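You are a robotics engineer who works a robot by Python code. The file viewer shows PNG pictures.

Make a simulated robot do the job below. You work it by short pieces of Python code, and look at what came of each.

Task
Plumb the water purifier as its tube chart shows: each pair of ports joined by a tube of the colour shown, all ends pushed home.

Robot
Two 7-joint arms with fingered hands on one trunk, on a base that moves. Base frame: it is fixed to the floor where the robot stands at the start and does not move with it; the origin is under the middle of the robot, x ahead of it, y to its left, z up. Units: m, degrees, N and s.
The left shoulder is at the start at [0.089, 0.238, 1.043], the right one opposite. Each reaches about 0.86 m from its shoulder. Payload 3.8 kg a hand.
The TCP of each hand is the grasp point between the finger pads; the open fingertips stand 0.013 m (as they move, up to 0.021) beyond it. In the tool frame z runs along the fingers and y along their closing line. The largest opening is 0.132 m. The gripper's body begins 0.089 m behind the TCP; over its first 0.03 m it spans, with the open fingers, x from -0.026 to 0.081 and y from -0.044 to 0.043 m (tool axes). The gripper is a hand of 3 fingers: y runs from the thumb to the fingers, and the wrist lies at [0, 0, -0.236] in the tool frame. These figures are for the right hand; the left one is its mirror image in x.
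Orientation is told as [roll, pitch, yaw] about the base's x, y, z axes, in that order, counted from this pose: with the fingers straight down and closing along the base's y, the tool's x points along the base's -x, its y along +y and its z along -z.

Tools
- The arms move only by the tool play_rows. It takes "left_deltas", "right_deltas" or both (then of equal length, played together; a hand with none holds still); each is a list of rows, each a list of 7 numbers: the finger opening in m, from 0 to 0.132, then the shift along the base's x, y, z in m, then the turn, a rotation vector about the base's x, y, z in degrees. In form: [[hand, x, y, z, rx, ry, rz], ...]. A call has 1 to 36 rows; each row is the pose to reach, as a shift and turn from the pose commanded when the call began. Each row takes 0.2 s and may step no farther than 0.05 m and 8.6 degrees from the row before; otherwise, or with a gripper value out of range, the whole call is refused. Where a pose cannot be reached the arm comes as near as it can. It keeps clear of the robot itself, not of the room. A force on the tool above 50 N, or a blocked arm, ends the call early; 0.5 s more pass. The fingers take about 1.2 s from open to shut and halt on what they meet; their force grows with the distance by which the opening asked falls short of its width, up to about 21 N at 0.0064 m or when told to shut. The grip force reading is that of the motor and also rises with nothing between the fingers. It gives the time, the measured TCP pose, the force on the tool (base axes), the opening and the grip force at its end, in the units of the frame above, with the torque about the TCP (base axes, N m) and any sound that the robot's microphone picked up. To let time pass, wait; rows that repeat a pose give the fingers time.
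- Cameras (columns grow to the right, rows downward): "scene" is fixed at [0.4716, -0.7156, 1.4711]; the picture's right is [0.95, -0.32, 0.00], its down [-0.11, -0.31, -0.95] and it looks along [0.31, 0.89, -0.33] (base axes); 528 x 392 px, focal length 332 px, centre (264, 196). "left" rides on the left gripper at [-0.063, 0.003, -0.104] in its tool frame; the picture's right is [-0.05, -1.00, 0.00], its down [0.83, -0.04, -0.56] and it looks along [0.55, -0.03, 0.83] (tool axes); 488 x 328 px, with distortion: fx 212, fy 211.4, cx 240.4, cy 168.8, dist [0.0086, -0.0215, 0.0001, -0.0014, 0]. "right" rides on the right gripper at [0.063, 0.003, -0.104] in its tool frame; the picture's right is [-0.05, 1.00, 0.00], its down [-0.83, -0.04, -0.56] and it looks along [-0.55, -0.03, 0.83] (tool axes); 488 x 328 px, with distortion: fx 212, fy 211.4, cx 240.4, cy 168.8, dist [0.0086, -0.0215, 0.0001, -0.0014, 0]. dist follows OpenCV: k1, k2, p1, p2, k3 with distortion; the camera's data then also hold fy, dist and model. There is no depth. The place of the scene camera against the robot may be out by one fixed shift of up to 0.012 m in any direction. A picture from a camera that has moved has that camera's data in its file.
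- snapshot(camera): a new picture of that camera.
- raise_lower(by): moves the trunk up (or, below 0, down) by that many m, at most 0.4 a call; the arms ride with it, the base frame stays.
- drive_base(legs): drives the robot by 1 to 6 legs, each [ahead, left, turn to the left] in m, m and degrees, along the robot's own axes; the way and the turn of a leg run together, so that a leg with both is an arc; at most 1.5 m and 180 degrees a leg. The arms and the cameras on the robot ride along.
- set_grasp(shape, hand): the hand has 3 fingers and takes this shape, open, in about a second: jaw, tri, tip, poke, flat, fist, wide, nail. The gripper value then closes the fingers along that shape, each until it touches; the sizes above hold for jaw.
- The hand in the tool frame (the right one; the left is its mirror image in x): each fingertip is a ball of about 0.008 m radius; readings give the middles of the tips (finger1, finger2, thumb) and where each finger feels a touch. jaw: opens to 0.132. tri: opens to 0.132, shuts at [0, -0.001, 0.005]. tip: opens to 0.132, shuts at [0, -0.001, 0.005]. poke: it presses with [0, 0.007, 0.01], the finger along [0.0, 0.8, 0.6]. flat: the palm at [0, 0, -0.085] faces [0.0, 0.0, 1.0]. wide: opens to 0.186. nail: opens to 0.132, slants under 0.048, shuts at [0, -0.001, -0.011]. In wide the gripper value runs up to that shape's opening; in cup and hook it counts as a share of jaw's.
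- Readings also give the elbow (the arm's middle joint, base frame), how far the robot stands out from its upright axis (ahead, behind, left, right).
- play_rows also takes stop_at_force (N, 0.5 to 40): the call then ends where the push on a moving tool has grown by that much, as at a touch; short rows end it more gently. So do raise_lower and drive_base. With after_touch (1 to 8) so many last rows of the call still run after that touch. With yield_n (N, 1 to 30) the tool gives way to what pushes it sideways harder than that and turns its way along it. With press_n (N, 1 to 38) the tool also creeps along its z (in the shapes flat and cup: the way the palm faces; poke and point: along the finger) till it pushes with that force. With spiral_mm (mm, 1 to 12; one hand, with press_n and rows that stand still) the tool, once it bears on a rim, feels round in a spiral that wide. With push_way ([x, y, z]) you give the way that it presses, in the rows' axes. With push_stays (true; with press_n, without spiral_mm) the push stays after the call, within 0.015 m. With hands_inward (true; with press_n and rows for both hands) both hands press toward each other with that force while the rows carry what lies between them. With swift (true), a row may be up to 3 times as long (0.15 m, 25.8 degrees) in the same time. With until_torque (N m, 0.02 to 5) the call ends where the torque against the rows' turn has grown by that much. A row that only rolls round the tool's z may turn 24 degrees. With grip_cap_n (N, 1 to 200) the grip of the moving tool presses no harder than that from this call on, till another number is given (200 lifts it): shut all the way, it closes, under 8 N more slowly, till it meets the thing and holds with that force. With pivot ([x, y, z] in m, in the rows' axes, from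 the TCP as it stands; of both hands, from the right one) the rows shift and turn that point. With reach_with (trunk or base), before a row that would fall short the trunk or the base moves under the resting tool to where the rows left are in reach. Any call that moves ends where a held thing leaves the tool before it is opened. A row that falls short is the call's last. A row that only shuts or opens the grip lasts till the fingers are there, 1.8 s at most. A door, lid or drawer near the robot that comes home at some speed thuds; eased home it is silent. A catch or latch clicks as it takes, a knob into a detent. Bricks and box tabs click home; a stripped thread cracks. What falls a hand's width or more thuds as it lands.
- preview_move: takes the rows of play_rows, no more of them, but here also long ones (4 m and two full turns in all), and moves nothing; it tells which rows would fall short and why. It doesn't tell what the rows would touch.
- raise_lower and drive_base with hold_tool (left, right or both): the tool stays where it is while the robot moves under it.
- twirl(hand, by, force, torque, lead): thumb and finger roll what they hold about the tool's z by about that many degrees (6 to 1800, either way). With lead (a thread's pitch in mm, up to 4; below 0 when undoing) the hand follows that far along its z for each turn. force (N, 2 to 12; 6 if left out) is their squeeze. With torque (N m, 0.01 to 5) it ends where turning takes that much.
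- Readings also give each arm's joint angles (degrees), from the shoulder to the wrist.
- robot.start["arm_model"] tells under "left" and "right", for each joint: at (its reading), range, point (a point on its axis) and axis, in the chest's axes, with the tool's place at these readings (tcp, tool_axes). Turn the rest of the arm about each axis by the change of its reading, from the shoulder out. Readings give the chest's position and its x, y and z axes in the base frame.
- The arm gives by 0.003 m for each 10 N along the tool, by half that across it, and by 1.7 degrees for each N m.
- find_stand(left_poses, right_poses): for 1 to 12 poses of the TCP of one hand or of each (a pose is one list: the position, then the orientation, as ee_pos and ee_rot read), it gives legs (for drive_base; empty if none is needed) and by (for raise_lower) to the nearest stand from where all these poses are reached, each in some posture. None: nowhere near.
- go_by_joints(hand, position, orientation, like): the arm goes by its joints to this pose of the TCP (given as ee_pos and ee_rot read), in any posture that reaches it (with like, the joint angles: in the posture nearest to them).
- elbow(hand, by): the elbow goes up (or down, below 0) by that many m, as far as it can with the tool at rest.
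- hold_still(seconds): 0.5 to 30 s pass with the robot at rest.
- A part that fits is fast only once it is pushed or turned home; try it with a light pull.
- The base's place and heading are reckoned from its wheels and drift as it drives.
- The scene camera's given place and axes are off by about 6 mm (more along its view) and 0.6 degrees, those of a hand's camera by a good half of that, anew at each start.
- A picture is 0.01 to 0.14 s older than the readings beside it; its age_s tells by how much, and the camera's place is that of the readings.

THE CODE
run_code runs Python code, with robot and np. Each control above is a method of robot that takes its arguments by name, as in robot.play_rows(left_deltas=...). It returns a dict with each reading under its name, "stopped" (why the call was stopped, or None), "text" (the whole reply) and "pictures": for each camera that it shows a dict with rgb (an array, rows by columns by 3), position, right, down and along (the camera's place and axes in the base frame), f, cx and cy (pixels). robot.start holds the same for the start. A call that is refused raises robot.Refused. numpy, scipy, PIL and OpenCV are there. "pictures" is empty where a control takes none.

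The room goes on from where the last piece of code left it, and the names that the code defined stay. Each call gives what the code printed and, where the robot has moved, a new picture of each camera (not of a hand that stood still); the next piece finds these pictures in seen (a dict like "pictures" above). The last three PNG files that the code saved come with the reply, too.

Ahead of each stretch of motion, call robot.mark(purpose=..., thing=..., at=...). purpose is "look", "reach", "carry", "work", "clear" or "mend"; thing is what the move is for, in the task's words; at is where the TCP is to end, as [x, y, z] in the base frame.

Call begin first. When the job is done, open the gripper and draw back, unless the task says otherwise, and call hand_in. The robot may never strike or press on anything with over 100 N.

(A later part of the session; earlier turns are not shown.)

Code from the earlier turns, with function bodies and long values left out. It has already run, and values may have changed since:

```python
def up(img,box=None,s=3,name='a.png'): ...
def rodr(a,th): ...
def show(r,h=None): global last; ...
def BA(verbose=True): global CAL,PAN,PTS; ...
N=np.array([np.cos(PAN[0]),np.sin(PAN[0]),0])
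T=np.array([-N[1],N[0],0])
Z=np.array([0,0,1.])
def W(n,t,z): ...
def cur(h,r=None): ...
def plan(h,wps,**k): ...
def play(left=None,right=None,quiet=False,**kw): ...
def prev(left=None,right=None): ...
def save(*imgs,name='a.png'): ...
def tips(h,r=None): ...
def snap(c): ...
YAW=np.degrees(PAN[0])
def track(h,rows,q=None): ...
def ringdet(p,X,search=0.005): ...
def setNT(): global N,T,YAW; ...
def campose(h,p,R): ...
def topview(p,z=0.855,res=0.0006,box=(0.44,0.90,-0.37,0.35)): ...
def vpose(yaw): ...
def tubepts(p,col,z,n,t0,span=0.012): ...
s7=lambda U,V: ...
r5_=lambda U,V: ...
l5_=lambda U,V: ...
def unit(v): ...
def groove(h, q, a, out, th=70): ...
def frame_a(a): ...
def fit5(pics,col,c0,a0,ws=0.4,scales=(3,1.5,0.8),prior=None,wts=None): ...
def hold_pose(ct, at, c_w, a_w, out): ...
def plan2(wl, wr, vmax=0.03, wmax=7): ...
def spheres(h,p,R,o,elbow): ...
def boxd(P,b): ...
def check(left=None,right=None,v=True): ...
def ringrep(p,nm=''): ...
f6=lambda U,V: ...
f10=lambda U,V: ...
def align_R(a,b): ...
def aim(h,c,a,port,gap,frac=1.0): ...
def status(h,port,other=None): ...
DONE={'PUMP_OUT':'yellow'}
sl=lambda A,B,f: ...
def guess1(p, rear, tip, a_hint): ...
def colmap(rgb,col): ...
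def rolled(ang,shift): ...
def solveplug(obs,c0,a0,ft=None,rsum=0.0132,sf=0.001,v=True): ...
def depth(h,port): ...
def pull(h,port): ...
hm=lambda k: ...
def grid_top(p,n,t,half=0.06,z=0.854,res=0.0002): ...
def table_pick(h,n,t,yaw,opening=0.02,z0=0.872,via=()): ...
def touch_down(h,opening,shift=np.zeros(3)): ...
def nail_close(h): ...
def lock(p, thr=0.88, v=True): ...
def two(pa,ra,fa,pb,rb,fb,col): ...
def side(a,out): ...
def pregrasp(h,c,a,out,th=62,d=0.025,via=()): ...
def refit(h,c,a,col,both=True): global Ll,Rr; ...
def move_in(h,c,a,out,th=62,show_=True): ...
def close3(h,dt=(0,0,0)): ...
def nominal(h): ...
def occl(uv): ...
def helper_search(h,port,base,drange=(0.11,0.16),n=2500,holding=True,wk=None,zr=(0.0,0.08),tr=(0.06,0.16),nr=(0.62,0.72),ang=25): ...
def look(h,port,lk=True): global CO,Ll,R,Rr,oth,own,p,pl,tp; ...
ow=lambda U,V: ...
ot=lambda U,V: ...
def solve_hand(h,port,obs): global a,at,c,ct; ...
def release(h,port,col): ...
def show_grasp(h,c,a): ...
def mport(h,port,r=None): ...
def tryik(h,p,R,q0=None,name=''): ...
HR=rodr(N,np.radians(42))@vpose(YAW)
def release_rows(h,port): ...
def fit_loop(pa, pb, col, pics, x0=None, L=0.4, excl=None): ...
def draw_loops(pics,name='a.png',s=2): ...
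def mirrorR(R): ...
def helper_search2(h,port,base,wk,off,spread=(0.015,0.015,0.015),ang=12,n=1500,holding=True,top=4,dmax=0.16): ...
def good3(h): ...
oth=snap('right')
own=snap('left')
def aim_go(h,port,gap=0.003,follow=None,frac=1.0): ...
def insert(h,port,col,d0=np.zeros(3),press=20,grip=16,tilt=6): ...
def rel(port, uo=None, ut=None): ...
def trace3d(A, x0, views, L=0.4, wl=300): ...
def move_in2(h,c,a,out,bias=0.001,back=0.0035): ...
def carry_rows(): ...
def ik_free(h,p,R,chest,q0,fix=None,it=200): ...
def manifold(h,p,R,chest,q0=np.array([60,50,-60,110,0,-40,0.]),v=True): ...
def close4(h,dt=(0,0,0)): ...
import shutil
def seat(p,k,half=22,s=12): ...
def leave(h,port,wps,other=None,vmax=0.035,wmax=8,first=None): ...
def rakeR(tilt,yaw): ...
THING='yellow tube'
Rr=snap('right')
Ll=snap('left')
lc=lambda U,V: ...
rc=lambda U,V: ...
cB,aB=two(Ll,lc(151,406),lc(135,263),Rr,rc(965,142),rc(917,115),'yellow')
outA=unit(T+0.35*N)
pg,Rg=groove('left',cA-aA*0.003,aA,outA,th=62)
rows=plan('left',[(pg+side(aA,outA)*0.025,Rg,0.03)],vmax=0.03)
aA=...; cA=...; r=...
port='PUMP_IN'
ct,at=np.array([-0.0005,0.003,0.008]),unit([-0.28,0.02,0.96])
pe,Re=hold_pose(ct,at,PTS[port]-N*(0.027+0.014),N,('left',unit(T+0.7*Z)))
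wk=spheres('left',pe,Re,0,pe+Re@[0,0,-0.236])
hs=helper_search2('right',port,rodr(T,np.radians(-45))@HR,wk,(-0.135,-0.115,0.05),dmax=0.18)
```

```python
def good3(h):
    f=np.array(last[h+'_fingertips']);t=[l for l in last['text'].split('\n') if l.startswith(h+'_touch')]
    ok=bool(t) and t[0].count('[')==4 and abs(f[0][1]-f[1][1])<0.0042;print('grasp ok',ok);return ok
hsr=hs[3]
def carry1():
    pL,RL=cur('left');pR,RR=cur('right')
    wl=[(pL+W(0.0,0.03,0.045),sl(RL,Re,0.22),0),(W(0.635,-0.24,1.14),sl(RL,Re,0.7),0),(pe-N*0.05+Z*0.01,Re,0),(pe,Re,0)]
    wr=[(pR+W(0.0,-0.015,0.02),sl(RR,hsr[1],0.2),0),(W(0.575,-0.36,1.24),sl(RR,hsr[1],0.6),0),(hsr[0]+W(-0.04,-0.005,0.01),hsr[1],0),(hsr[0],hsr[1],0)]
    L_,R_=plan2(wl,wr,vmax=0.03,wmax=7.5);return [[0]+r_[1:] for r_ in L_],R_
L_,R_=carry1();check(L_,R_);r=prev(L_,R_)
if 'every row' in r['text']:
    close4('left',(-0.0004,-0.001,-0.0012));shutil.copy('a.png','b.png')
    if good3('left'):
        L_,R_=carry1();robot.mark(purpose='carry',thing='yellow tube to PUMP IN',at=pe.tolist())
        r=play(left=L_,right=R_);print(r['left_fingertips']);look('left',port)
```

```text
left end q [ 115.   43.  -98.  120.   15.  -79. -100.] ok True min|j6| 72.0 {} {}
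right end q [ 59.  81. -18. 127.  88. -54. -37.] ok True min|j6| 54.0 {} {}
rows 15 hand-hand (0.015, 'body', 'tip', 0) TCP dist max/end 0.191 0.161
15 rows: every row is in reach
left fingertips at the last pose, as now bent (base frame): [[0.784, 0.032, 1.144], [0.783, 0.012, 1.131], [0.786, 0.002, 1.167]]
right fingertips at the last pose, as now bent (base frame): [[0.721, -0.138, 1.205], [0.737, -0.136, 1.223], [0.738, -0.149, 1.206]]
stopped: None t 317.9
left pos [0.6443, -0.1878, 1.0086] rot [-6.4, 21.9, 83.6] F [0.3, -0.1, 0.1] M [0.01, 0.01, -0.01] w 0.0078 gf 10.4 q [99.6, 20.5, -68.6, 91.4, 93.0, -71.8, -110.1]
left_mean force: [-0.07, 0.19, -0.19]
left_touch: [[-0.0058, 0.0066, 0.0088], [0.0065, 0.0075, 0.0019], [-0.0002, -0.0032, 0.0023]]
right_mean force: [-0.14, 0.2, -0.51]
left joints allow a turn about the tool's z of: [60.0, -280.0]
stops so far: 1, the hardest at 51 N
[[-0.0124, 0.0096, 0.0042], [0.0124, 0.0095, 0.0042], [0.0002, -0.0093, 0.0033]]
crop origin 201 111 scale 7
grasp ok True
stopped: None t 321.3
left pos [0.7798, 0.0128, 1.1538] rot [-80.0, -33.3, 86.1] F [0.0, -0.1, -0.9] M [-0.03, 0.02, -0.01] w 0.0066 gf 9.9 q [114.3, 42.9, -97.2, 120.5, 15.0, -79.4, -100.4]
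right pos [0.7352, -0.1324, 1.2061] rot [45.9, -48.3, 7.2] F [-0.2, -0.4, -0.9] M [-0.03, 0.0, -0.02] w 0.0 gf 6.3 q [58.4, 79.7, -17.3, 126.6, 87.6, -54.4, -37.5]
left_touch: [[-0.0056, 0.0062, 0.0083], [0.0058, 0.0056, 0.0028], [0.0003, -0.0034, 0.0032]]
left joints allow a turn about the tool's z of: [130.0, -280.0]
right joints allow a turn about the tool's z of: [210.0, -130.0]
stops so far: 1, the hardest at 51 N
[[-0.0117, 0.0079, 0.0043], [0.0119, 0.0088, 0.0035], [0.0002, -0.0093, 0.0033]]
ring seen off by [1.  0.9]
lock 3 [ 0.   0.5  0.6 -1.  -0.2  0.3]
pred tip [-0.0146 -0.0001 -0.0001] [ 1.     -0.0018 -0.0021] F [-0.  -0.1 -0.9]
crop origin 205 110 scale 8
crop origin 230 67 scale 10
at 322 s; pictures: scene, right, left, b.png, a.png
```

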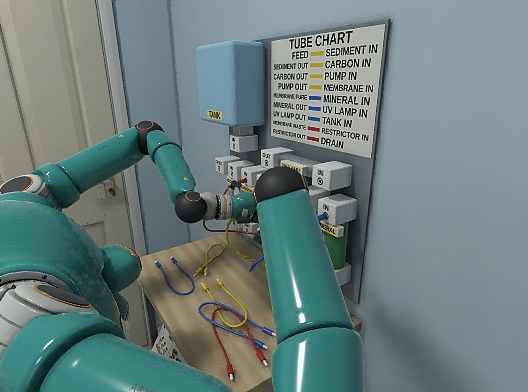

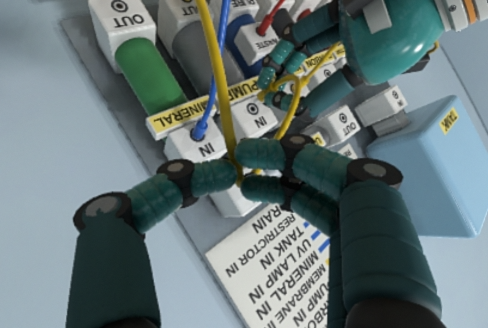

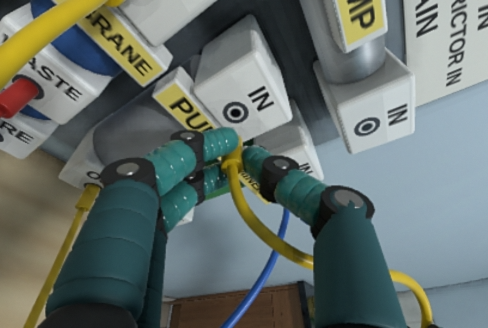

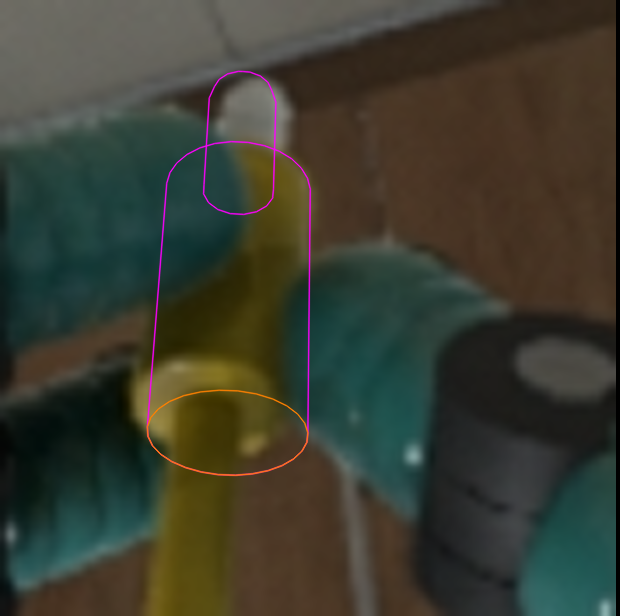

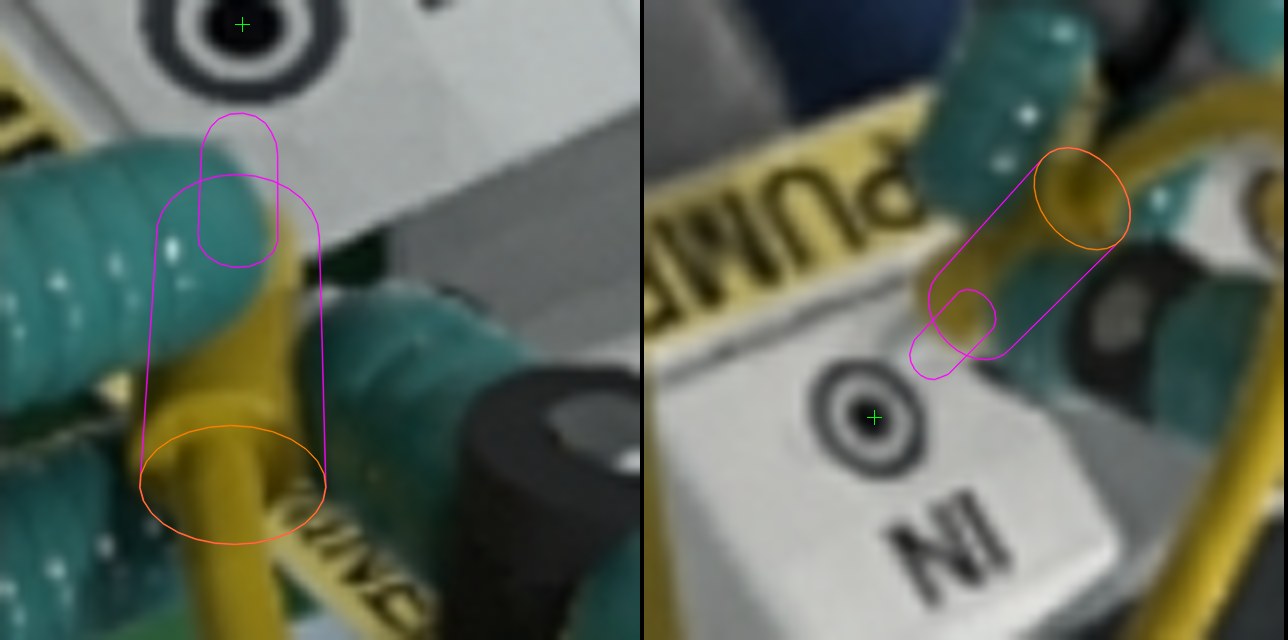

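```python
solve_hand('left',port,[(own,'rear',ow(218,456),0.5),(own,'axis',ow(222,250),0.7),(oth,'front',ot(956,301),0.5),(oth,'ball',ot(903,341),0.8),(oth,'rear',ot(1080,192),0.8)])
```

```text
res [-0.2  0.3  0.3 -0.5  0.5  0.2  0.1  0.8  1.  -0.7 -0.7  0.2]
auto shift [ 0.      0.0012 -0.0007] 0.191
in hand [-0.0005  0.0043  0.0094] [-0.14    0.0294  0.9897] dir [ 0.9893 -0.1138 -0.091 ] tip [-0.0136 -0.0027 -0.0038]
crop origin 205 110 scale 8
crop origin 230 67 scale 10
at 322 s; pictures: a.png
```

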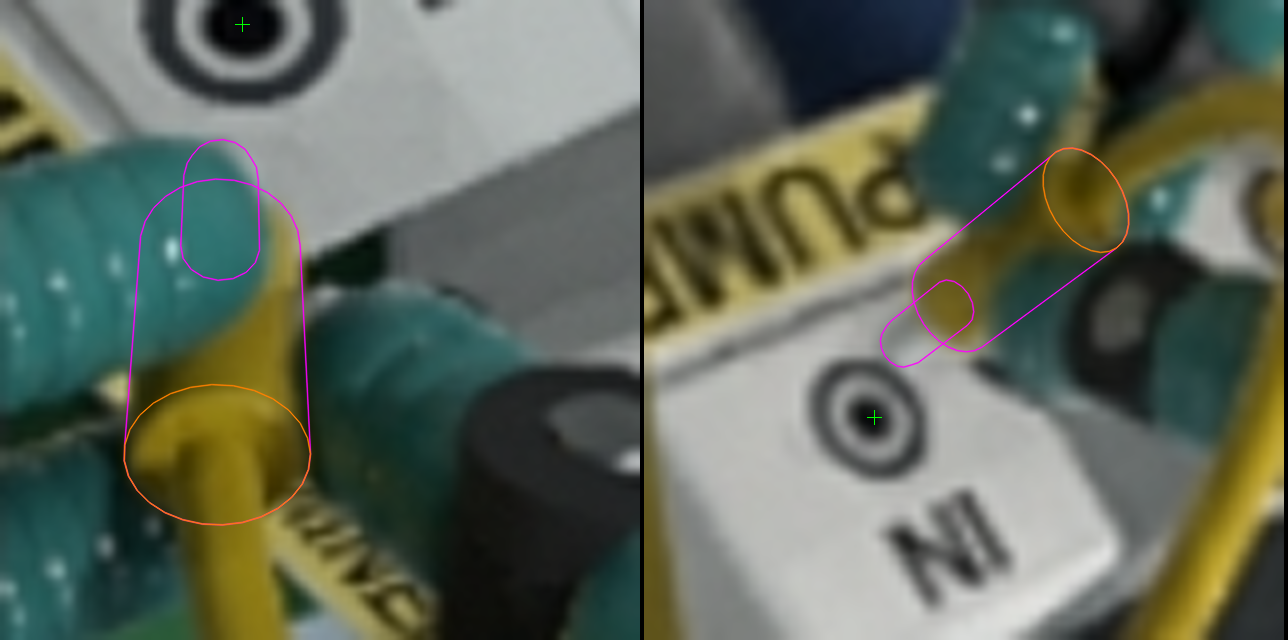

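```python
aim_go('left',port,gap=0.003)
```

```text
stopped: None t 323.5
left pos [0.7908, 0.0143, 1.1517] rot [-86.0, -34.6, 95.9] F [-0.2, -0.6, -0.2] M [-0.02, -0.01, 0.02] w 0.0068 gf 10.0 q [113.4, 36.8, -98.5, 116.1, 12.1, -88.7, -98.8]
left_touch: [[-0.0058, 0.0059, 0.0068], [0.0064, 0.006, 0.0032], [-0.0004, -0.0016, 0.003]]
left joints allow a turn about the tool's z of: [130.0, -280.0]
stops so far: 1, the hardest at 51 N
[[-0.0117, 0.0079, 0.0043], [0.0119, 0.0088, 0.0035], [0.0002, -0.0093, 0.0033]]
lock 1 [ 0.2 -0.1  0.4 -0.8 -0.   0.3]
pred tip [-0.0021 -0.0002 -0.0026] [ 1.     -0.0018 -0.0015] F [-0.4 -0.5 -0.2]
crop origin 205 110 scale 8
crop origin 224 70 scale 10
at 324 s; pictures: scene, left, a.png
```

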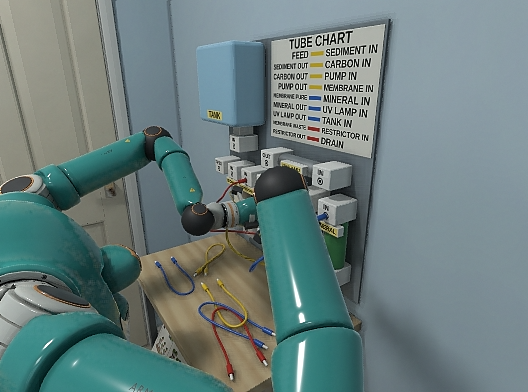

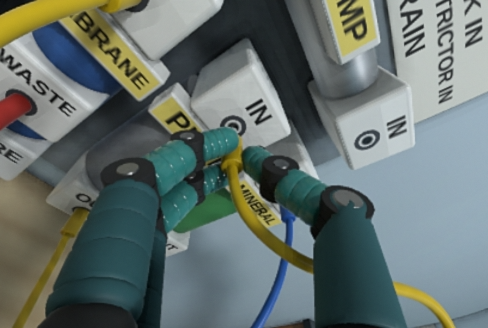

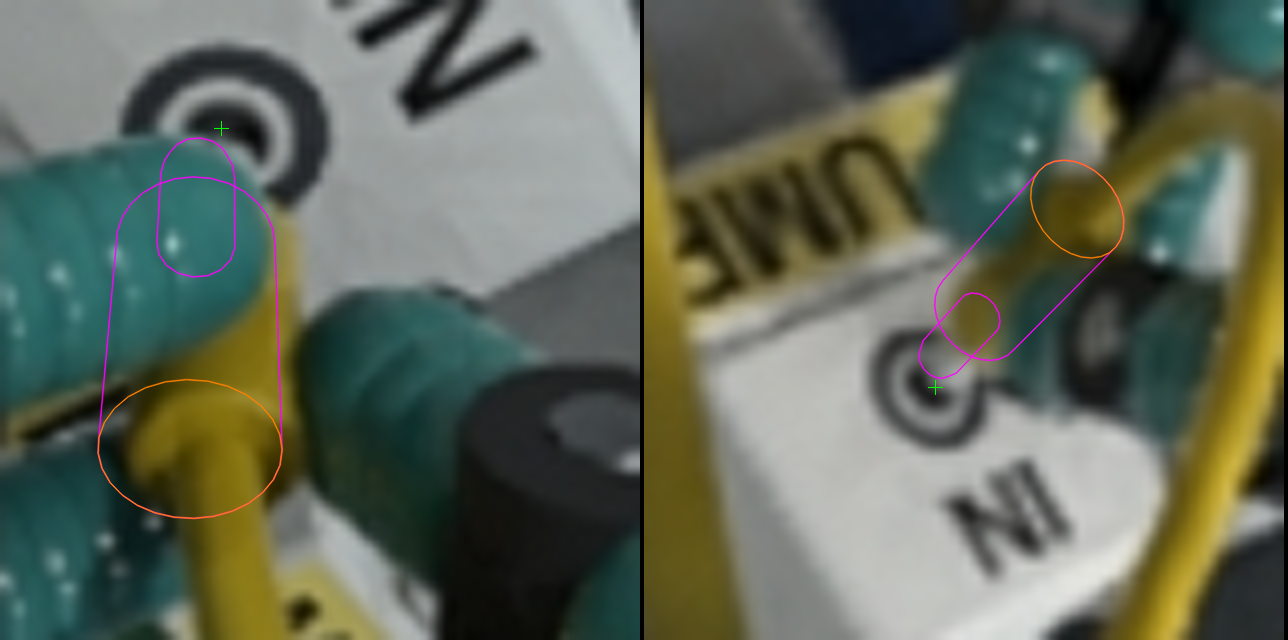

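```python
solve_hand('left',port,[(own,'rear',ow(218,456),0.5),(own,'axis',ow(222,250),0.7),(oth,'front',ot(984,316),0.5),(oth,'ball',ot(943,355),0.8),(oth,'rear',ot(1085,208),0.8)])
rel(port,ow(226,135),ot(931,388))
```

```text
res [-0.5  0.5  0.8 -0.3  0.8 -0.1  0.4  0.9  1.  -0.4  0.4 -1.3]
auto shift [0.0003 0.0023 0.0011] 0.214
in hand [-0.0005  0.0024  0.0077] [-0.0883  0.0303  0.9956] dir [ 0.9985 -0.044  -0.0319] tip [-0.0038 -0.0021 -0.0018]
crop origin 205 110 scale 8
crop origin 224 70 scale 10
hole by own [ 0.     -0.0007 -0.0001] tip vs it [-0.0038 -0.0014 -0.0017]
hole by other [ 0.     -0.0007 -0.0003] tip vs it [-0.0038 -0.0014 -0.0015]
at 324 s; pictures: a.png
```

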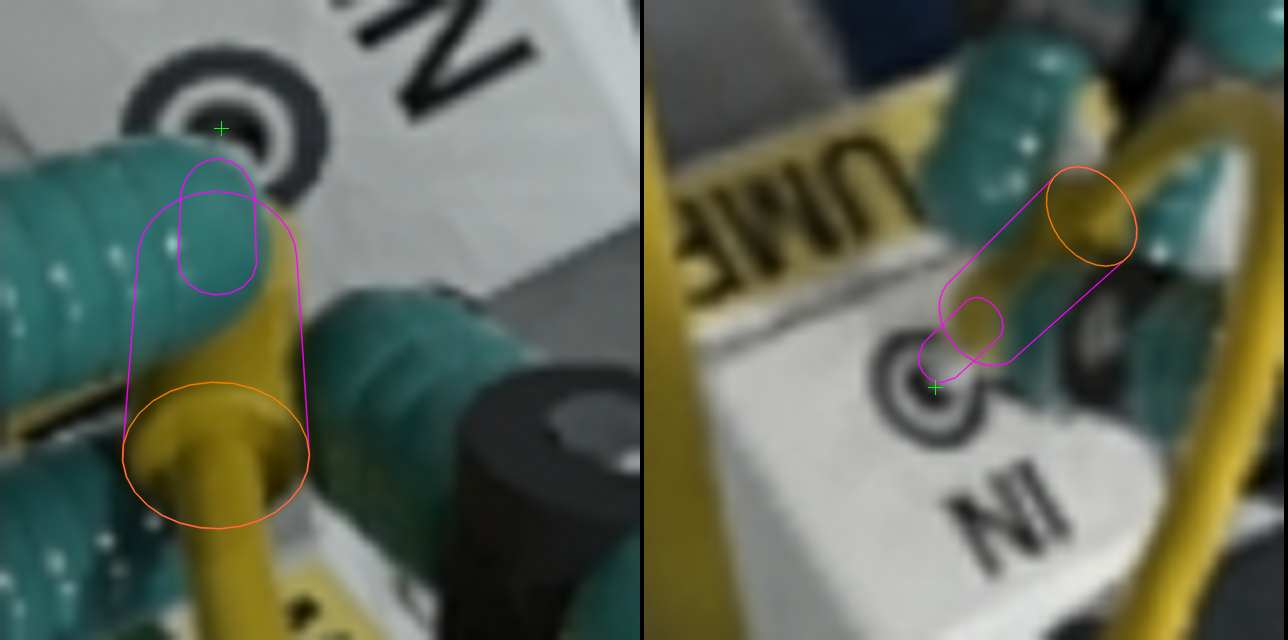

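```python
ok=insert('left',port,'yellow',d0=W(0,0.001,0.0014),tilt=2);print(ok)
look('left',port,lk=False)
```

```text
stopped: stopped in row 5 (left hand): the force on the tool changed by as much as was asked; the commanded pose now lies on the row's line, as far along as the tool got t 325.3
left pos [0.8013, 0.0175, 1.1554] rot [-86.0, -34.7, 96.0] F [2.2, 0.6, -0.9] M [-0.02, 0.02, 0.03] w 0.0067 gf 9.9 q [113.3, 37.0, -98.5, 114.1, 11.9, -86.7, -99.3]
left_touch: [[-0.0057, 0.0057, 0.0034], [0.0069, 0.006, 0.0036], [0.0002, -0.0026, 0.0017]]
left joints allow a turn about the tool's z of: [120.0, -280.0]
stops so far: 1, the hardest at 51 N
stopped in row 5 (left hand): the force on the tool changed by as much as was asked; the commanded pose now lies on the row's line, as far along as the tool got
depth [ 0.0071 -0.0018  0.0019] [[-0.0122, 0.007, 0.0022], [0.0119, 0.0088, 0.0035], [0.0002, -0.0093, 0.0033]]
F [ 2.3 -0.  -0.9] Mport [-0.012  0.007  0.034]
stopped: None t 327.4
left pos [0.8134, 0.0177, 1.1555] rot [-87.0, -34.5, 98.1] F [-14.4, -5.7, 2.0] M [-0.01, 0.02, 0.01] w 0.0058 gf 16.0 q [112.8, 35.2, -98.4, 110.1, 11.8, -86.2, -99.5]
left_mean force: [-14.25, -6.31, 2.11]
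left_touch: [[-0.0059, 0.0047, 0.0023], [0.007, 0.0078, 0.0022], [0.0007, 0.0001, 0.0005]]
right_mean force: [-0.15, 0.44, -0.55]
left joints allow a turn about the tool's z of: [120.0, -290.0]
heard: snap
stops so far: 1, the hardest at 51 N
depth [ 0.0189 -0.004   0.0025] [[-0.0121, 0.0007, 0.0012], [0.0117, 0.0065, 0.0043], [-0.0002, -0.0062, 0.0005]]
F [-15.4  -1.5   2. ] Mport [-0.006 -0.015 -0.031]
stopped: None t 328.6
left pos [0.8114, 0.0164, 1.155] rot [-87.2, -34.5, 98.3] F [7.6, -3.9, 0.8] M [-0.04, -0.04, -0.08] w 0.0018 gf 12.2 q [112.9, 35.4, -98.4, 111.4, 11.6, -87.6, -99.3]
left_mean force: [1.66, -4.12, 1.92]
left_touch: [[-0.006, 0.0049, 0.0012], [0.0055, 0.0095, 0.0043], [-0.0005, 0.001, 0.0013]]
right_mean force: [-0.08, 0.63, -0.52]
left joints allow a turn about the tool's z of: [120.0, -290.0]
stops so far: 1, the hardest at 51 N
pulled: depth [ 0.0166 -0.0047  0.0021] F [ 6.2 -5.8  0.8]
True
lock 2 [-0.1  0.1  0.4 -0.6  0.1  0.3]
pred tip [ 0.0166 -0.0047  0.0021] [ 0.9998 -0.0141 -0.015 ] F [ 6.2 -5.8  0.8]
crop origin 205 110 scale 8
crop origin 219 80 scale 10
at 329 s; pictures: scene, left, a.png
```

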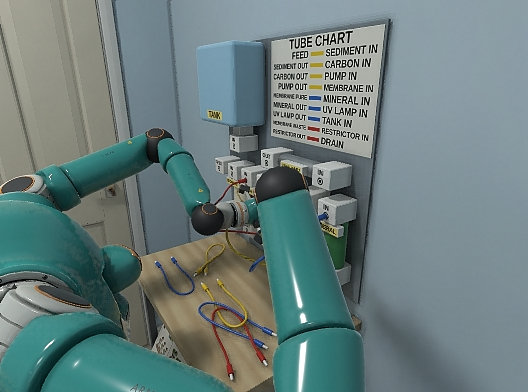

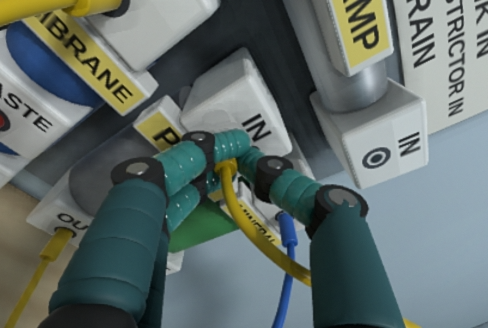

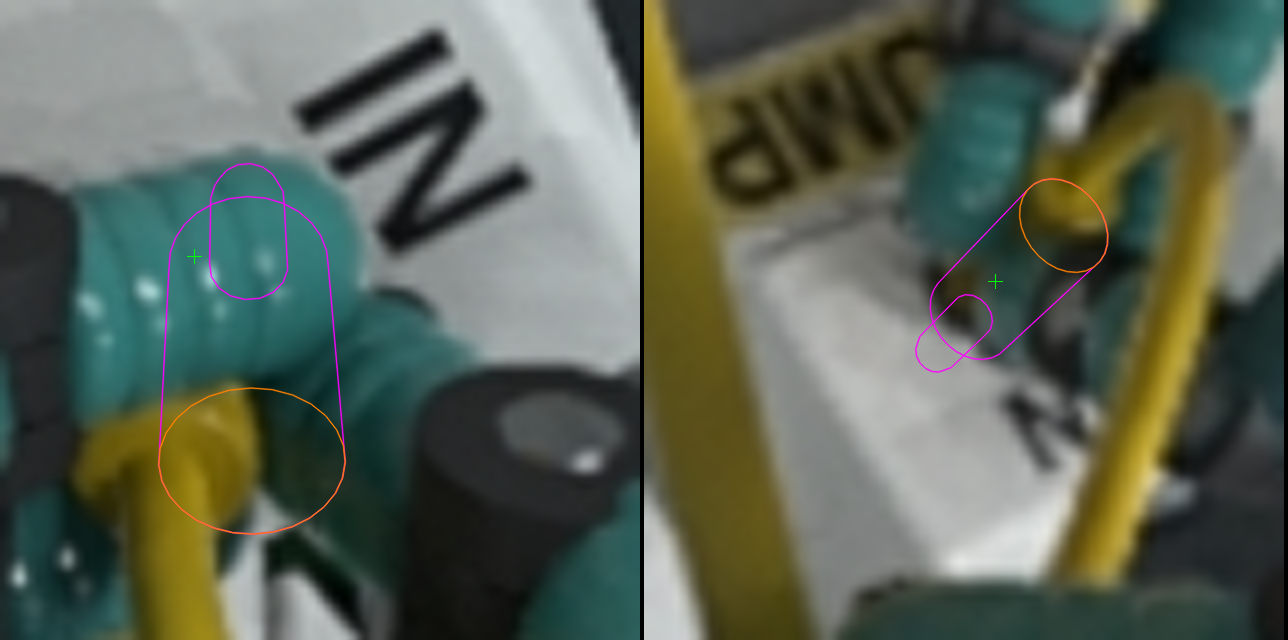

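```python
pL,RL=cur('left');pR,RR=cur('right');outB=unit(T-0.55*N)
Rg=groove('left',W(0.65,-0.39,0.97),unit(-Z+0.05*N),outB,62)[1];ph=W(0.66,-0.335,1.198);Rh=rodr(T,np.radians(-10))@HR
wl=[(W(0.70,-0.165,1.195),sl(RL,Rg,0.1),0.03),(W(0.605,-0.20,1.135),sl(RL,Rg,0.55),0.03),(W(0.605,-0.275,1.0),Rg,0.03)]
wr=[(pR,RR,0),(pR,sl(RR,Rh,0.15),0),(pR*0.3+ph*0.7,sl(RR,Rh,0.7),0),(ph,Rh,0)]
rows=leave('left',port,wl,wr);check(**rows);r=prev(**rows)
if 'every row' in r['text']:
    DONE[port]='yellow';robot.mark(purpose='reach',thing='second end of the yellow tube',at=wl[-1][0].tolist())
    r=play(**rows)
```

```text
sleeve in tool [-0.0024  0.0068  0.0047]
left end q [ 83.  30. -58. 113.  65. -82. -56.] ok True min|j6| 82.0 {'low': (0.016, 'kn', 0)} {'low': (0.003, 'tip', 0)}
right end q [ 76.  69. -28.  99. 117. -85. -40.] ok True min|j6| 54.0 {} {}
rows 19 hand-hand (0.081, 'palm', 'tip', 0) TCP dist max/end 0.214 0.214
19 rows: every row is in reach
left fingertips at the last pose, as now bent (base frame): [[0.646, -0.09, 0.992], [0.657, -0.111, 1.001], [0.658, -0.092, 0.998]]
right fingertips at the last pose, as now bent (base frame): [[0.713, -0.149, 1.207], [0.735, -0.14, 1.211], [0.73, -0.157, 1.199]]
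stopped: None t 332.9
left pos [0.6547, -0.0959, 1.0001] rot [-2.8, 29.2, 133.1] F [-0.1, -0.4, -1.1] M [0.02, 0.01, -0.01] w 0.0305 gf 0.0 q [88.7, 33.6, -65.0, 113.7, 69.0, -75.0, -53.4]
right pos [0.7243, -0.1411, 1.2003] rot [41.9, -10.3, 15.7] F [-1.6, 0.0, -0.6] M [0.01, -0.04, 0.01] w 0.0 gf 6.6 q [75.5, 69.1, -27.0, 99.8, 116.2, -85.1, -39.8]
left joints allow a turn about the tool's z of: [120.0, -250.0]
right joints allow a turn about the tool's z of: [220.0, -140.0]
stops so far: 1, the hardest at 51 N
at 333 s; pictures: scene, right, left
```

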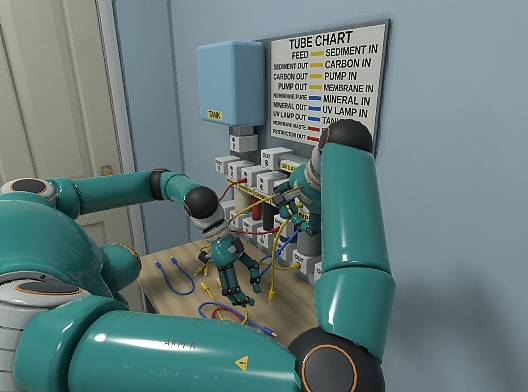

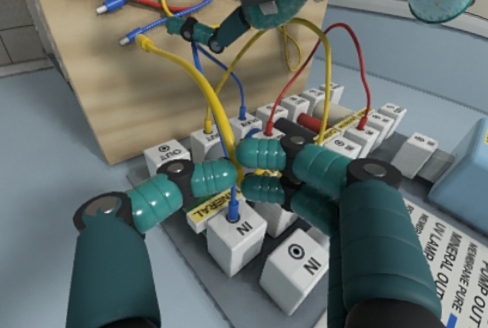

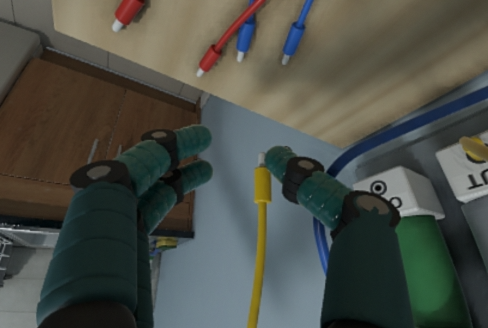

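```python
Rr=snap('right');Ll=snap('left');save(up(Ll['rgb'],(225,140,305,220),8),up(Rr['rgb'],(115,15,179,79),10))
```

```text
at 333 s; pictures: a.png
```

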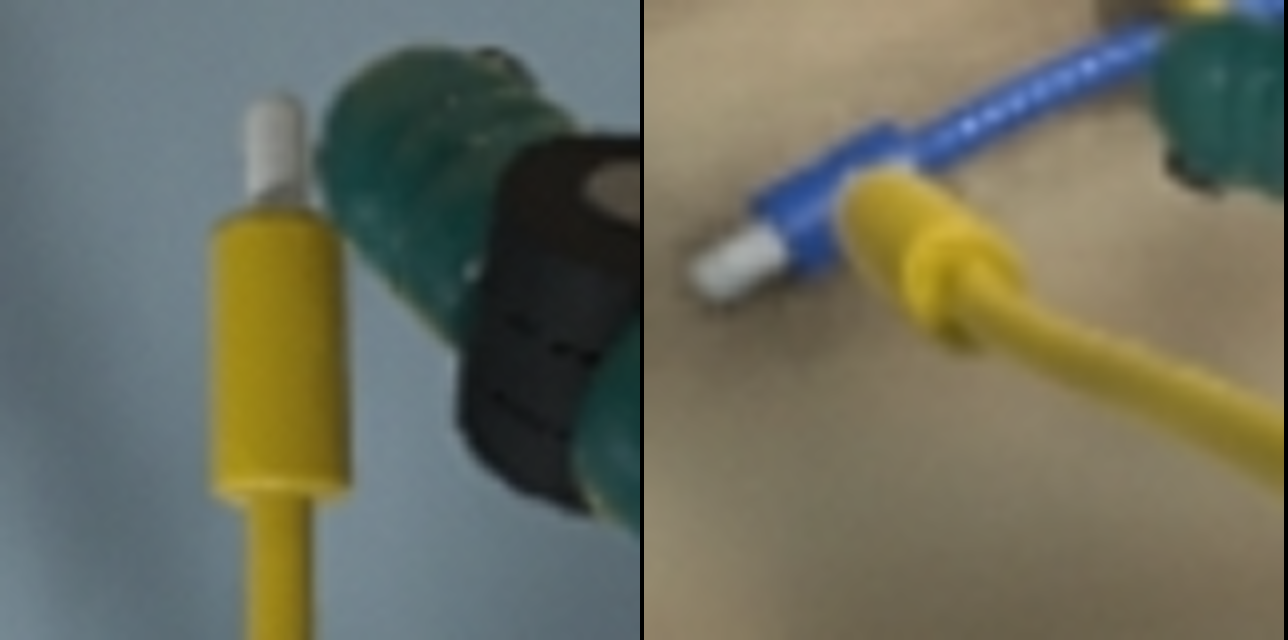

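```python
cB,aB=two(Ll,(225+281/8,140+491/8),(225+277/8,140+228/8),Rr,(115+(962-644)/10,15+283/10),(115+(893-644)/10,15+215/10),'yellow')
def move_in3(h,c,a,out,bias=0.0007,back=0.004):
    pg,Rg=groove(h,c-a*back,a,out,th=58);pg=pg+side(a,out)*bias-Rg[:,1]*0.001
    robot.mark(purpose='reach',thing='end of the '+THING,at=pg.tolist())
    rows=plan(h,[(pg+side(a,out)*0.02,Rg,0.028),(pg,Rg,0.018)],vmax=0.016,wmax=5);check(**{h:rows});r=play(**{h:rows});show_grasp(h,c,a)
move_in3('left',cB,aB,outB)
port='CAR_OUT';ct,at=np.array([-0.0005,0.003,0.008]),unit([-0.28,0.02,0.96])
pe,Re=hold_pose(ct,at,PTS[port]-N*(0.027+0.014),N,('left',T))
wk=spheres('left',pe,Re,0,pe+Re@[0,0,-0.236])
```

```text
tri err [0.0001, 0.0001] [0.0002, 0.0002] len 0.0255 c [ 0.6378 -0.3005  0.9954] a [ 0.0115  0.1164 -0.9931] 0.425
left end q [ 92.  28. -66. 101.  72. -76. -60.] ok True min|j6| 75.0 {} {}
rows 4 hand-hand (0.064, 'body', 'tip', 3) TCP dist max/end 0.212 0.201
stopped: None t 334.6
left pos [0.6933, -0.1128, 1.0025] rot [-4.0, 26.4, 133.1] F [-0.1, -0.1, 0.1] M [-0.01, 0.02, 0.0] w 0.0197 gf 0.0 q [92.4, 27.7, -65.7, 101.3, 71.8, -75.9, -59.0]
left joints allow a turn about the tool's z of: [110.0, -260.0]
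stops so far: 1, the hardest at 51 N
plug in tool [-0.001   0.0031  0.0069] [-0.5291  0.0267  0.8481] axis at tips [0.0005 0.003 ] s -0.0028 0.464
crop origin 200 105 scale 6
crop origin 114 10 scale 10
at 335 s; pictures: scene, left, a.png
```

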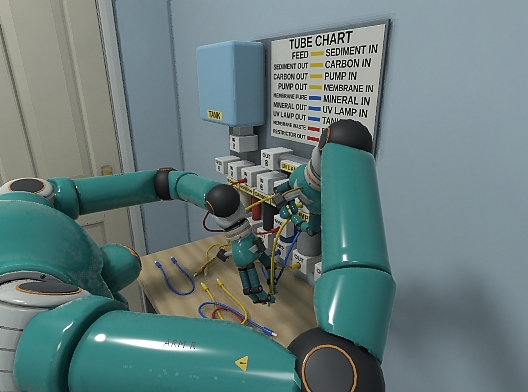

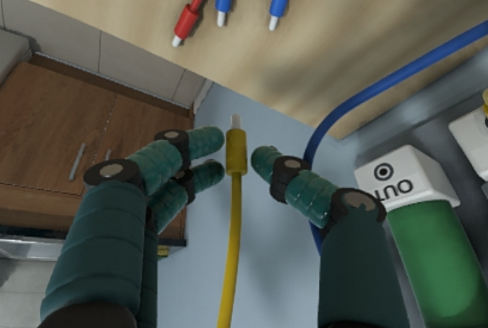

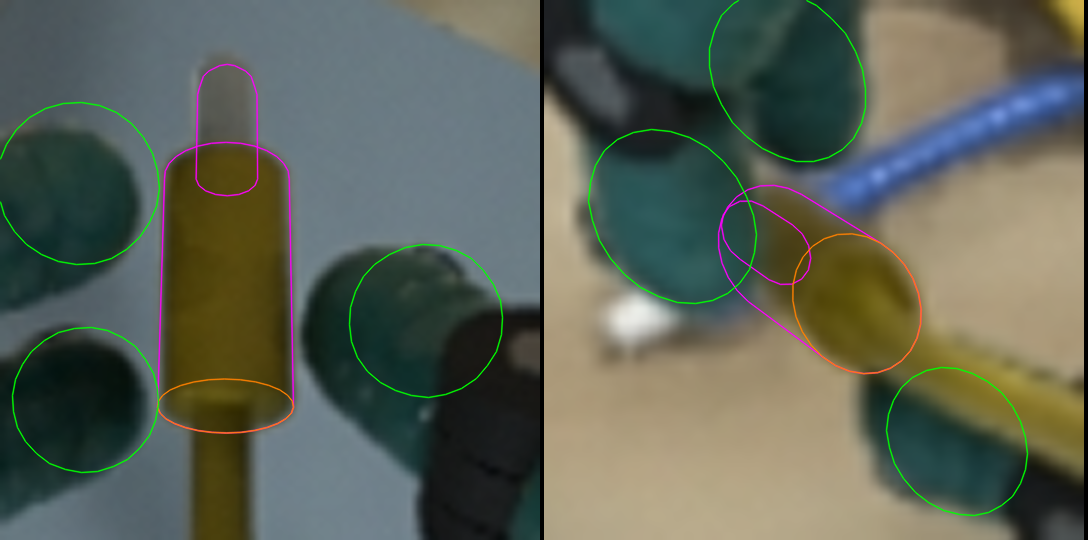

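```python
hs=helper_search2('right',port,rodr(T,np.radians(-18))@rodr(N,np.radians(65))@vpose(YAW),wk,(-0.075,-0.26,0.055),holding=False,spread=(0.008,0.008,0.012),ang=8,n=500);hsr=hs[0]
def carry2():
    pL,RL=cur('left');pR,RR=cur('right')
    wl=[(pL,RL,0),(pL+W(-0.03,0.025,-0.01),sl(RL,Re,0.05),0),(W(0.565,-0.17,0.95),sl(RL,Re,0.22),0),(W(0.625,-0.055,0.93),sl(RL,Re,0.52),0),(pe-N*0.05-Z*0.012,sl(RL,Re,0.95),0),(pe,Re,0)]
    wr=[(pR-RR[:,2]*0.004,RR,0.032),(pR-RR[:,2]*0.04,RR,0.032),(W(0.665,-0.40,1.15),sl(RR,hsr[1],0.4),0.02),(W(0.70,-0.37,1.06),sl(RR,hsr[1],0.8),0.0),(hsr[0]-T*0.035,hsr[1],0.0),(hsr[0],hsr[1],0.0)]
    L_,R_=plan2(wl,wr,vmax=0.035,wmax=8)
    R_=[[0.03,0,0,0,0,0,0]]+[[max(r[0],0.03) if i<2 else r[0]]+r[1:] for i,r in enumerate(R_)];L_=[[0,0,0,0,0,0,0]]+[[0]+r[1:] for r in L_]
    return L_,R_
L_,R_=carry2();check(L_,R_);r=prev(L_,R_);print([t[2].round(2).tolist() for t in track('left',L_)][::3])
```

```text
helper [ 0.725 -0.276  1.024] z [ 0.17  0.89 -0.42] x [-0.94  0.02 -0.34] clear 31 view 70 [[280.0, 78.0], [275.0, 91.0], [270.0, 104.0]] [ 50.  52. -26.  93. 112. -61. -73.]
helper [ 0.731 -0.277  1.014] z [ 0.19  0.9  -0.4 ] x [-0.93  0.05 -0.35] clear 37 view 70 [[285.0, 71.0], [280.0, 84.0], [274.0, 98.0]] [ 48.  50. -26.  92. 111. -59. -75.]
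helper [ 0.735 -0.275  1.016] z [ 0.21  0.89 -0.41] x [-0.93  0.06 -0.35] clear 42 view 70 [[289.0, 65.0], [284.0, 79.0], [278.0, 93.0]] [ 49.  51. -27.  93. 109. -58. -72.]
helper [ 0.728 -0.286  1.032] z [ 0.15  0.9  -0.4 ] x [-0.96  0.02 -0.3 ] clear 34 view 71 [[274.0, 74.0], [270.0, 87.0], [266.0, 101.0]] [ 50.  52. -26.  90. 114. -63. -73.]
left end q [ 68.  63. -95. 118. -43. -66. -57.] ok False min|j6| 66.0 {} {}
right end q [ 50.  51. -26.  93. 111. -61. -73.] ok True min|j6| 61.0 {} {}
rows 17 hand-hand (0.058, 'body', 'tip', 0) TCP dist max/end 0.341 0.263
17 rows: every row is in reach
left fingertips at the last pose, as now bent (base frame): [[0.737, 0.199, 0.958], [0.736, 0.175, 0.957], [0.735, 0.187, 0.989]]
right fingertips at the last pose, as now bent (base frame): [[0.762, -0.079, 1.026], [0.783, -0.072, 1.036], [0.78, -0.083, 1.017]]
[[0.55, 0.08, 1.18], [0.54, 0.13, 1.17], [0.52, 0.2, 1.16], [0.46, 0.28, 1.14], [0.44, 0.3, 1.13], [0.45, 0.29, 1.12]]
at 335 s; pictures: scene
```

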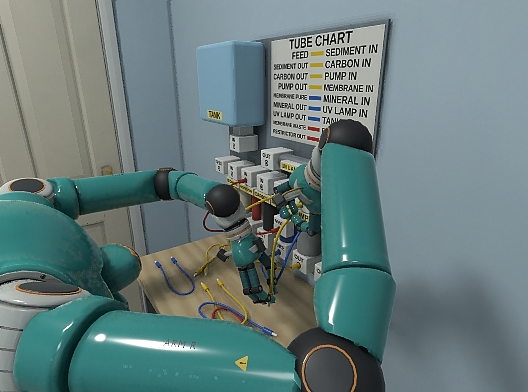

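```python
close4('left',(0.0,0.0,-0.0003));shutil.copy('a.png','b.png')
if good3('left'):
    L_,R_=carry2();robot.mark(purpose='carry',thing='yellow tube to CARBON OUT',at=pe.tolist())
    r=play(left=L_,right=R_);print(r['left_fingertips']);look('left',port)
```

```text
stopped: None t 336.6
left pos [0.6932, -0.1126, 1.0025] rot [-4.0, 26.5, 133.1] F [-0.5, -0.3, 0.9] M [-0.01, 0.02, 0.01] w 0.0089 gf 9.7 q [92.4, 27.7, -65.7, 101.4, 71.7, -75.9, -59.0]
left_mean force: [-0.41, 0.23, 0.09]
left_touch: [[-0.007, 0.0075, 0.0078], [0.0071, 0.0083, 0.0009], [-0.0006, -0.0032, 0.0033]]
right_mean force: [-0.05, 0.38, 0.01]
left joints allow a turn about the tool's z of: [110.0, -260.0]
stops so far: 1, the hardest at 51 N
[[-0.0123, 0.0116, 0.0044], [0.0122, 0.0096, 0.0046], [0.0007, -0.0089, 0.0018]]
crop origin 201 111 scale 7
grasp ok True
stopped: None t 341.9
left pos [0.7312, 0.187, 0.974] rot [-91.2, -0.1, 89.7] F [0.1, -0.3, 0.4] M [0.01, 0.02, 0.01] w 0.0083 gf 9.6 q [40.3, 57.2, -58.4, 118.0, -43.1, -49.5, -79.1]
right pos [0.7727, -0.0672, 1.0222] rot [63.3, -19.4, 15.0] F [-0.1, 0.6, -0.4] M [0.04, 0.01, 0.04] w 0.0 gf 6.1 q [49.9, 51.4, -25.7, 92.9, 111.2, -61.5, -72.5]
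left_touch: [[-0.0068, 0.0077, 0.0088], [0.0059, 0.006, 0.0029], [0.0001, -0.0023, 0.0035]]
left joints allow a turn about the tool's z of: [140.0, -270.0]
right joints allow a turn about the tool's z of: [270.0, -100.0]
stops so far: 1, the hardest at 51 N
[[-0.0123, 0.0116, 0.0044], [0.0122, 0.0096, 0.0046], [0.0007, -0.0089, 0.0018]]
ring seen off by [ 0.1 -0.6]
lock 2 [-0.   0.2  0.4 -0.2  0.1  0.1]
pred tip [-0.0138 -0.0002  0.0016] [1.     0.0018 0.0006] F [ 0.  -0.3  0.4]
crop origin 205 110 scale 8
crop origin 245 60 scale 10
at 342 s; pictures: scene, right, left, b.png, a.png
```

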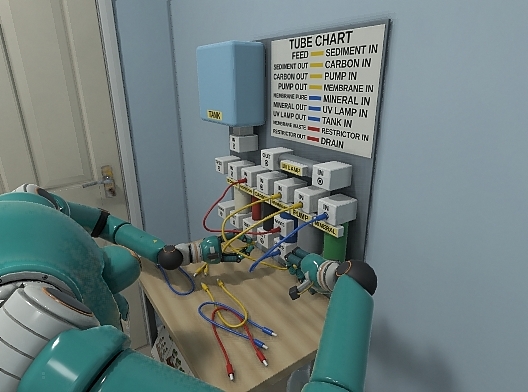

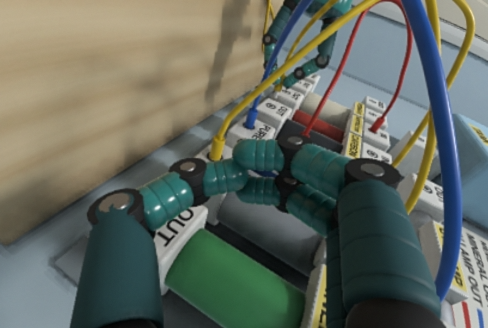

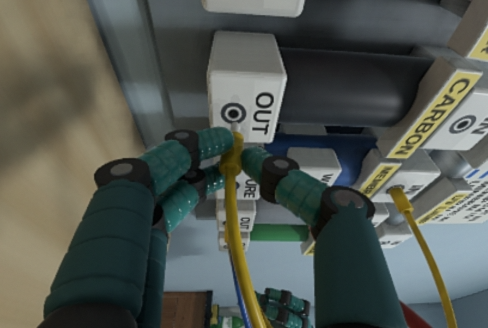

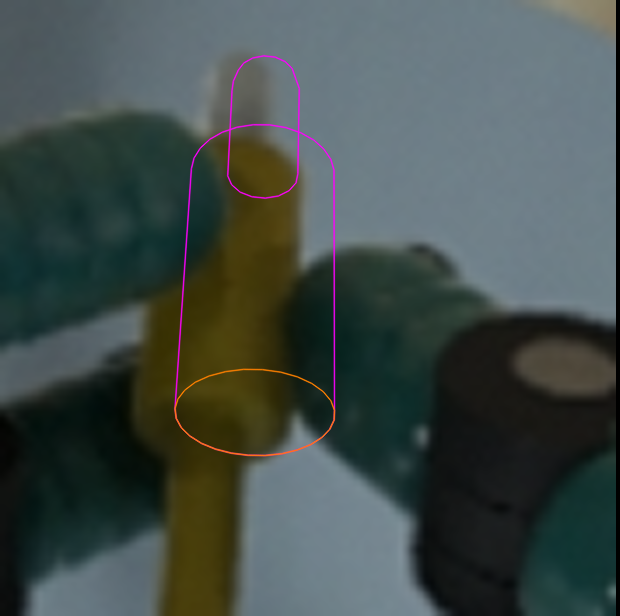

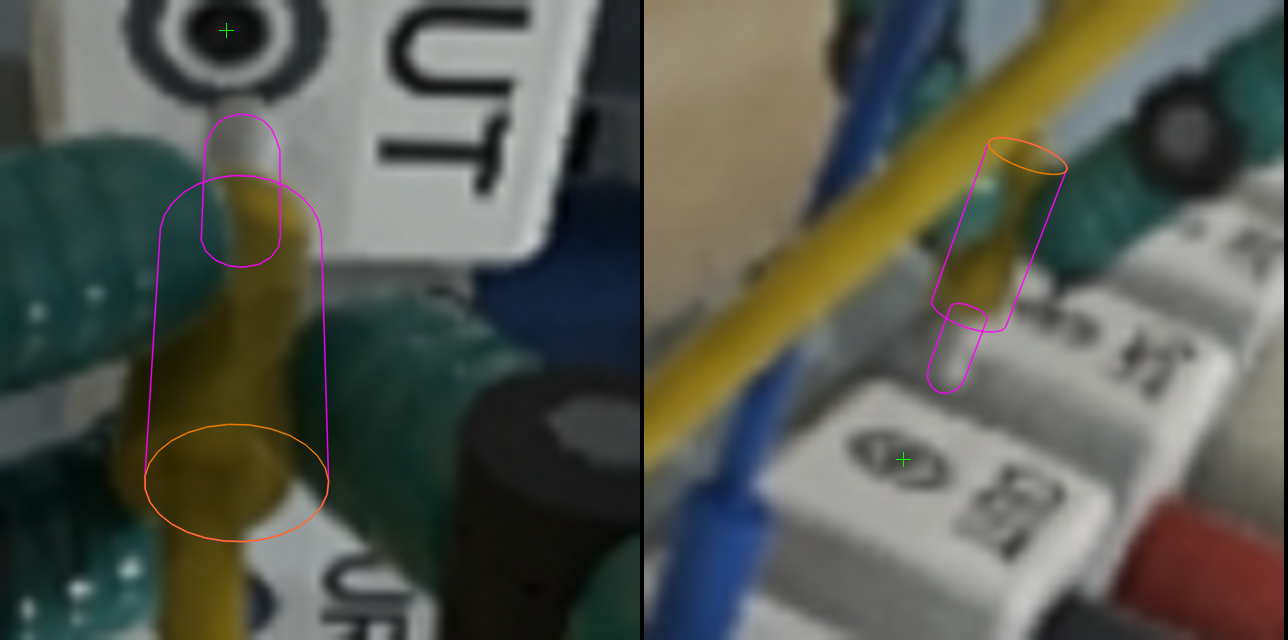

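```python
solve_hand('left',port,[(own,'ball',ow(238,136),0.5),(own,'rear',ow(201,478),0.6),(own,'front',ow(230,233),0.9),(oth,'front',ot(971,307),0.5),(oth,'axis',ot(950,365),0.5)])
shutil.copy('a.png','b.png');aim_go('left',port,gap=0.003)
```

```text
res [ 0.3  0.4  0.2  0.2 -0.1 -1.  -0.6 -0.2 -0.  -0.1  0.   0.5]
auto shift [ 0.0001 -0.0007 -0.0004] 0.21
in hand [-0.0016  0.0047  0.0073] [-0.3038 -0.0381  0.952 ] dir [0.9979 0.0271 0.0586] tip [-0.0142  0.0018  0.0015]
crop origin 205 110 scale 8
crop origin 245 60 scale 10
stopped: None t 344.9
left pos [0.7431, 0.1896, 0.9725] rot [-88.2, 0.8, 88.3] F [-0.2, -0.6, 0.0] M [-0.01, 0.03, 0.02] w 0.0082 gf 10.1 q [43.1, 58.6, -58.7, 117.1, -36.9, -46.8, -80.2]
left_touch: [[-0.0073, 0.0081, 0.0085], [0.006, 0.0059, 0.0034], [-0.0003, -0.0018, 0.003]]
left joints allow a turn about the tool's z of: [150.0, -260.0]
stops so far: 1, the hardest at 51 N
[[-0.0123, 0.0116, 0.0044], [0.0122, 0.0096, 0.0046], [0.0007, -0.0089, 0.0018]]
pred tip [-0.0023  0.0002 -0.0019] [1.     0.0023 0.004 ] F [-0.4 -0.5  0. ]
crop origin 205 110 scale 8
crop origin 241 66 scale 10
at 345 s; pictures: scene, left, b.png, a.png
```

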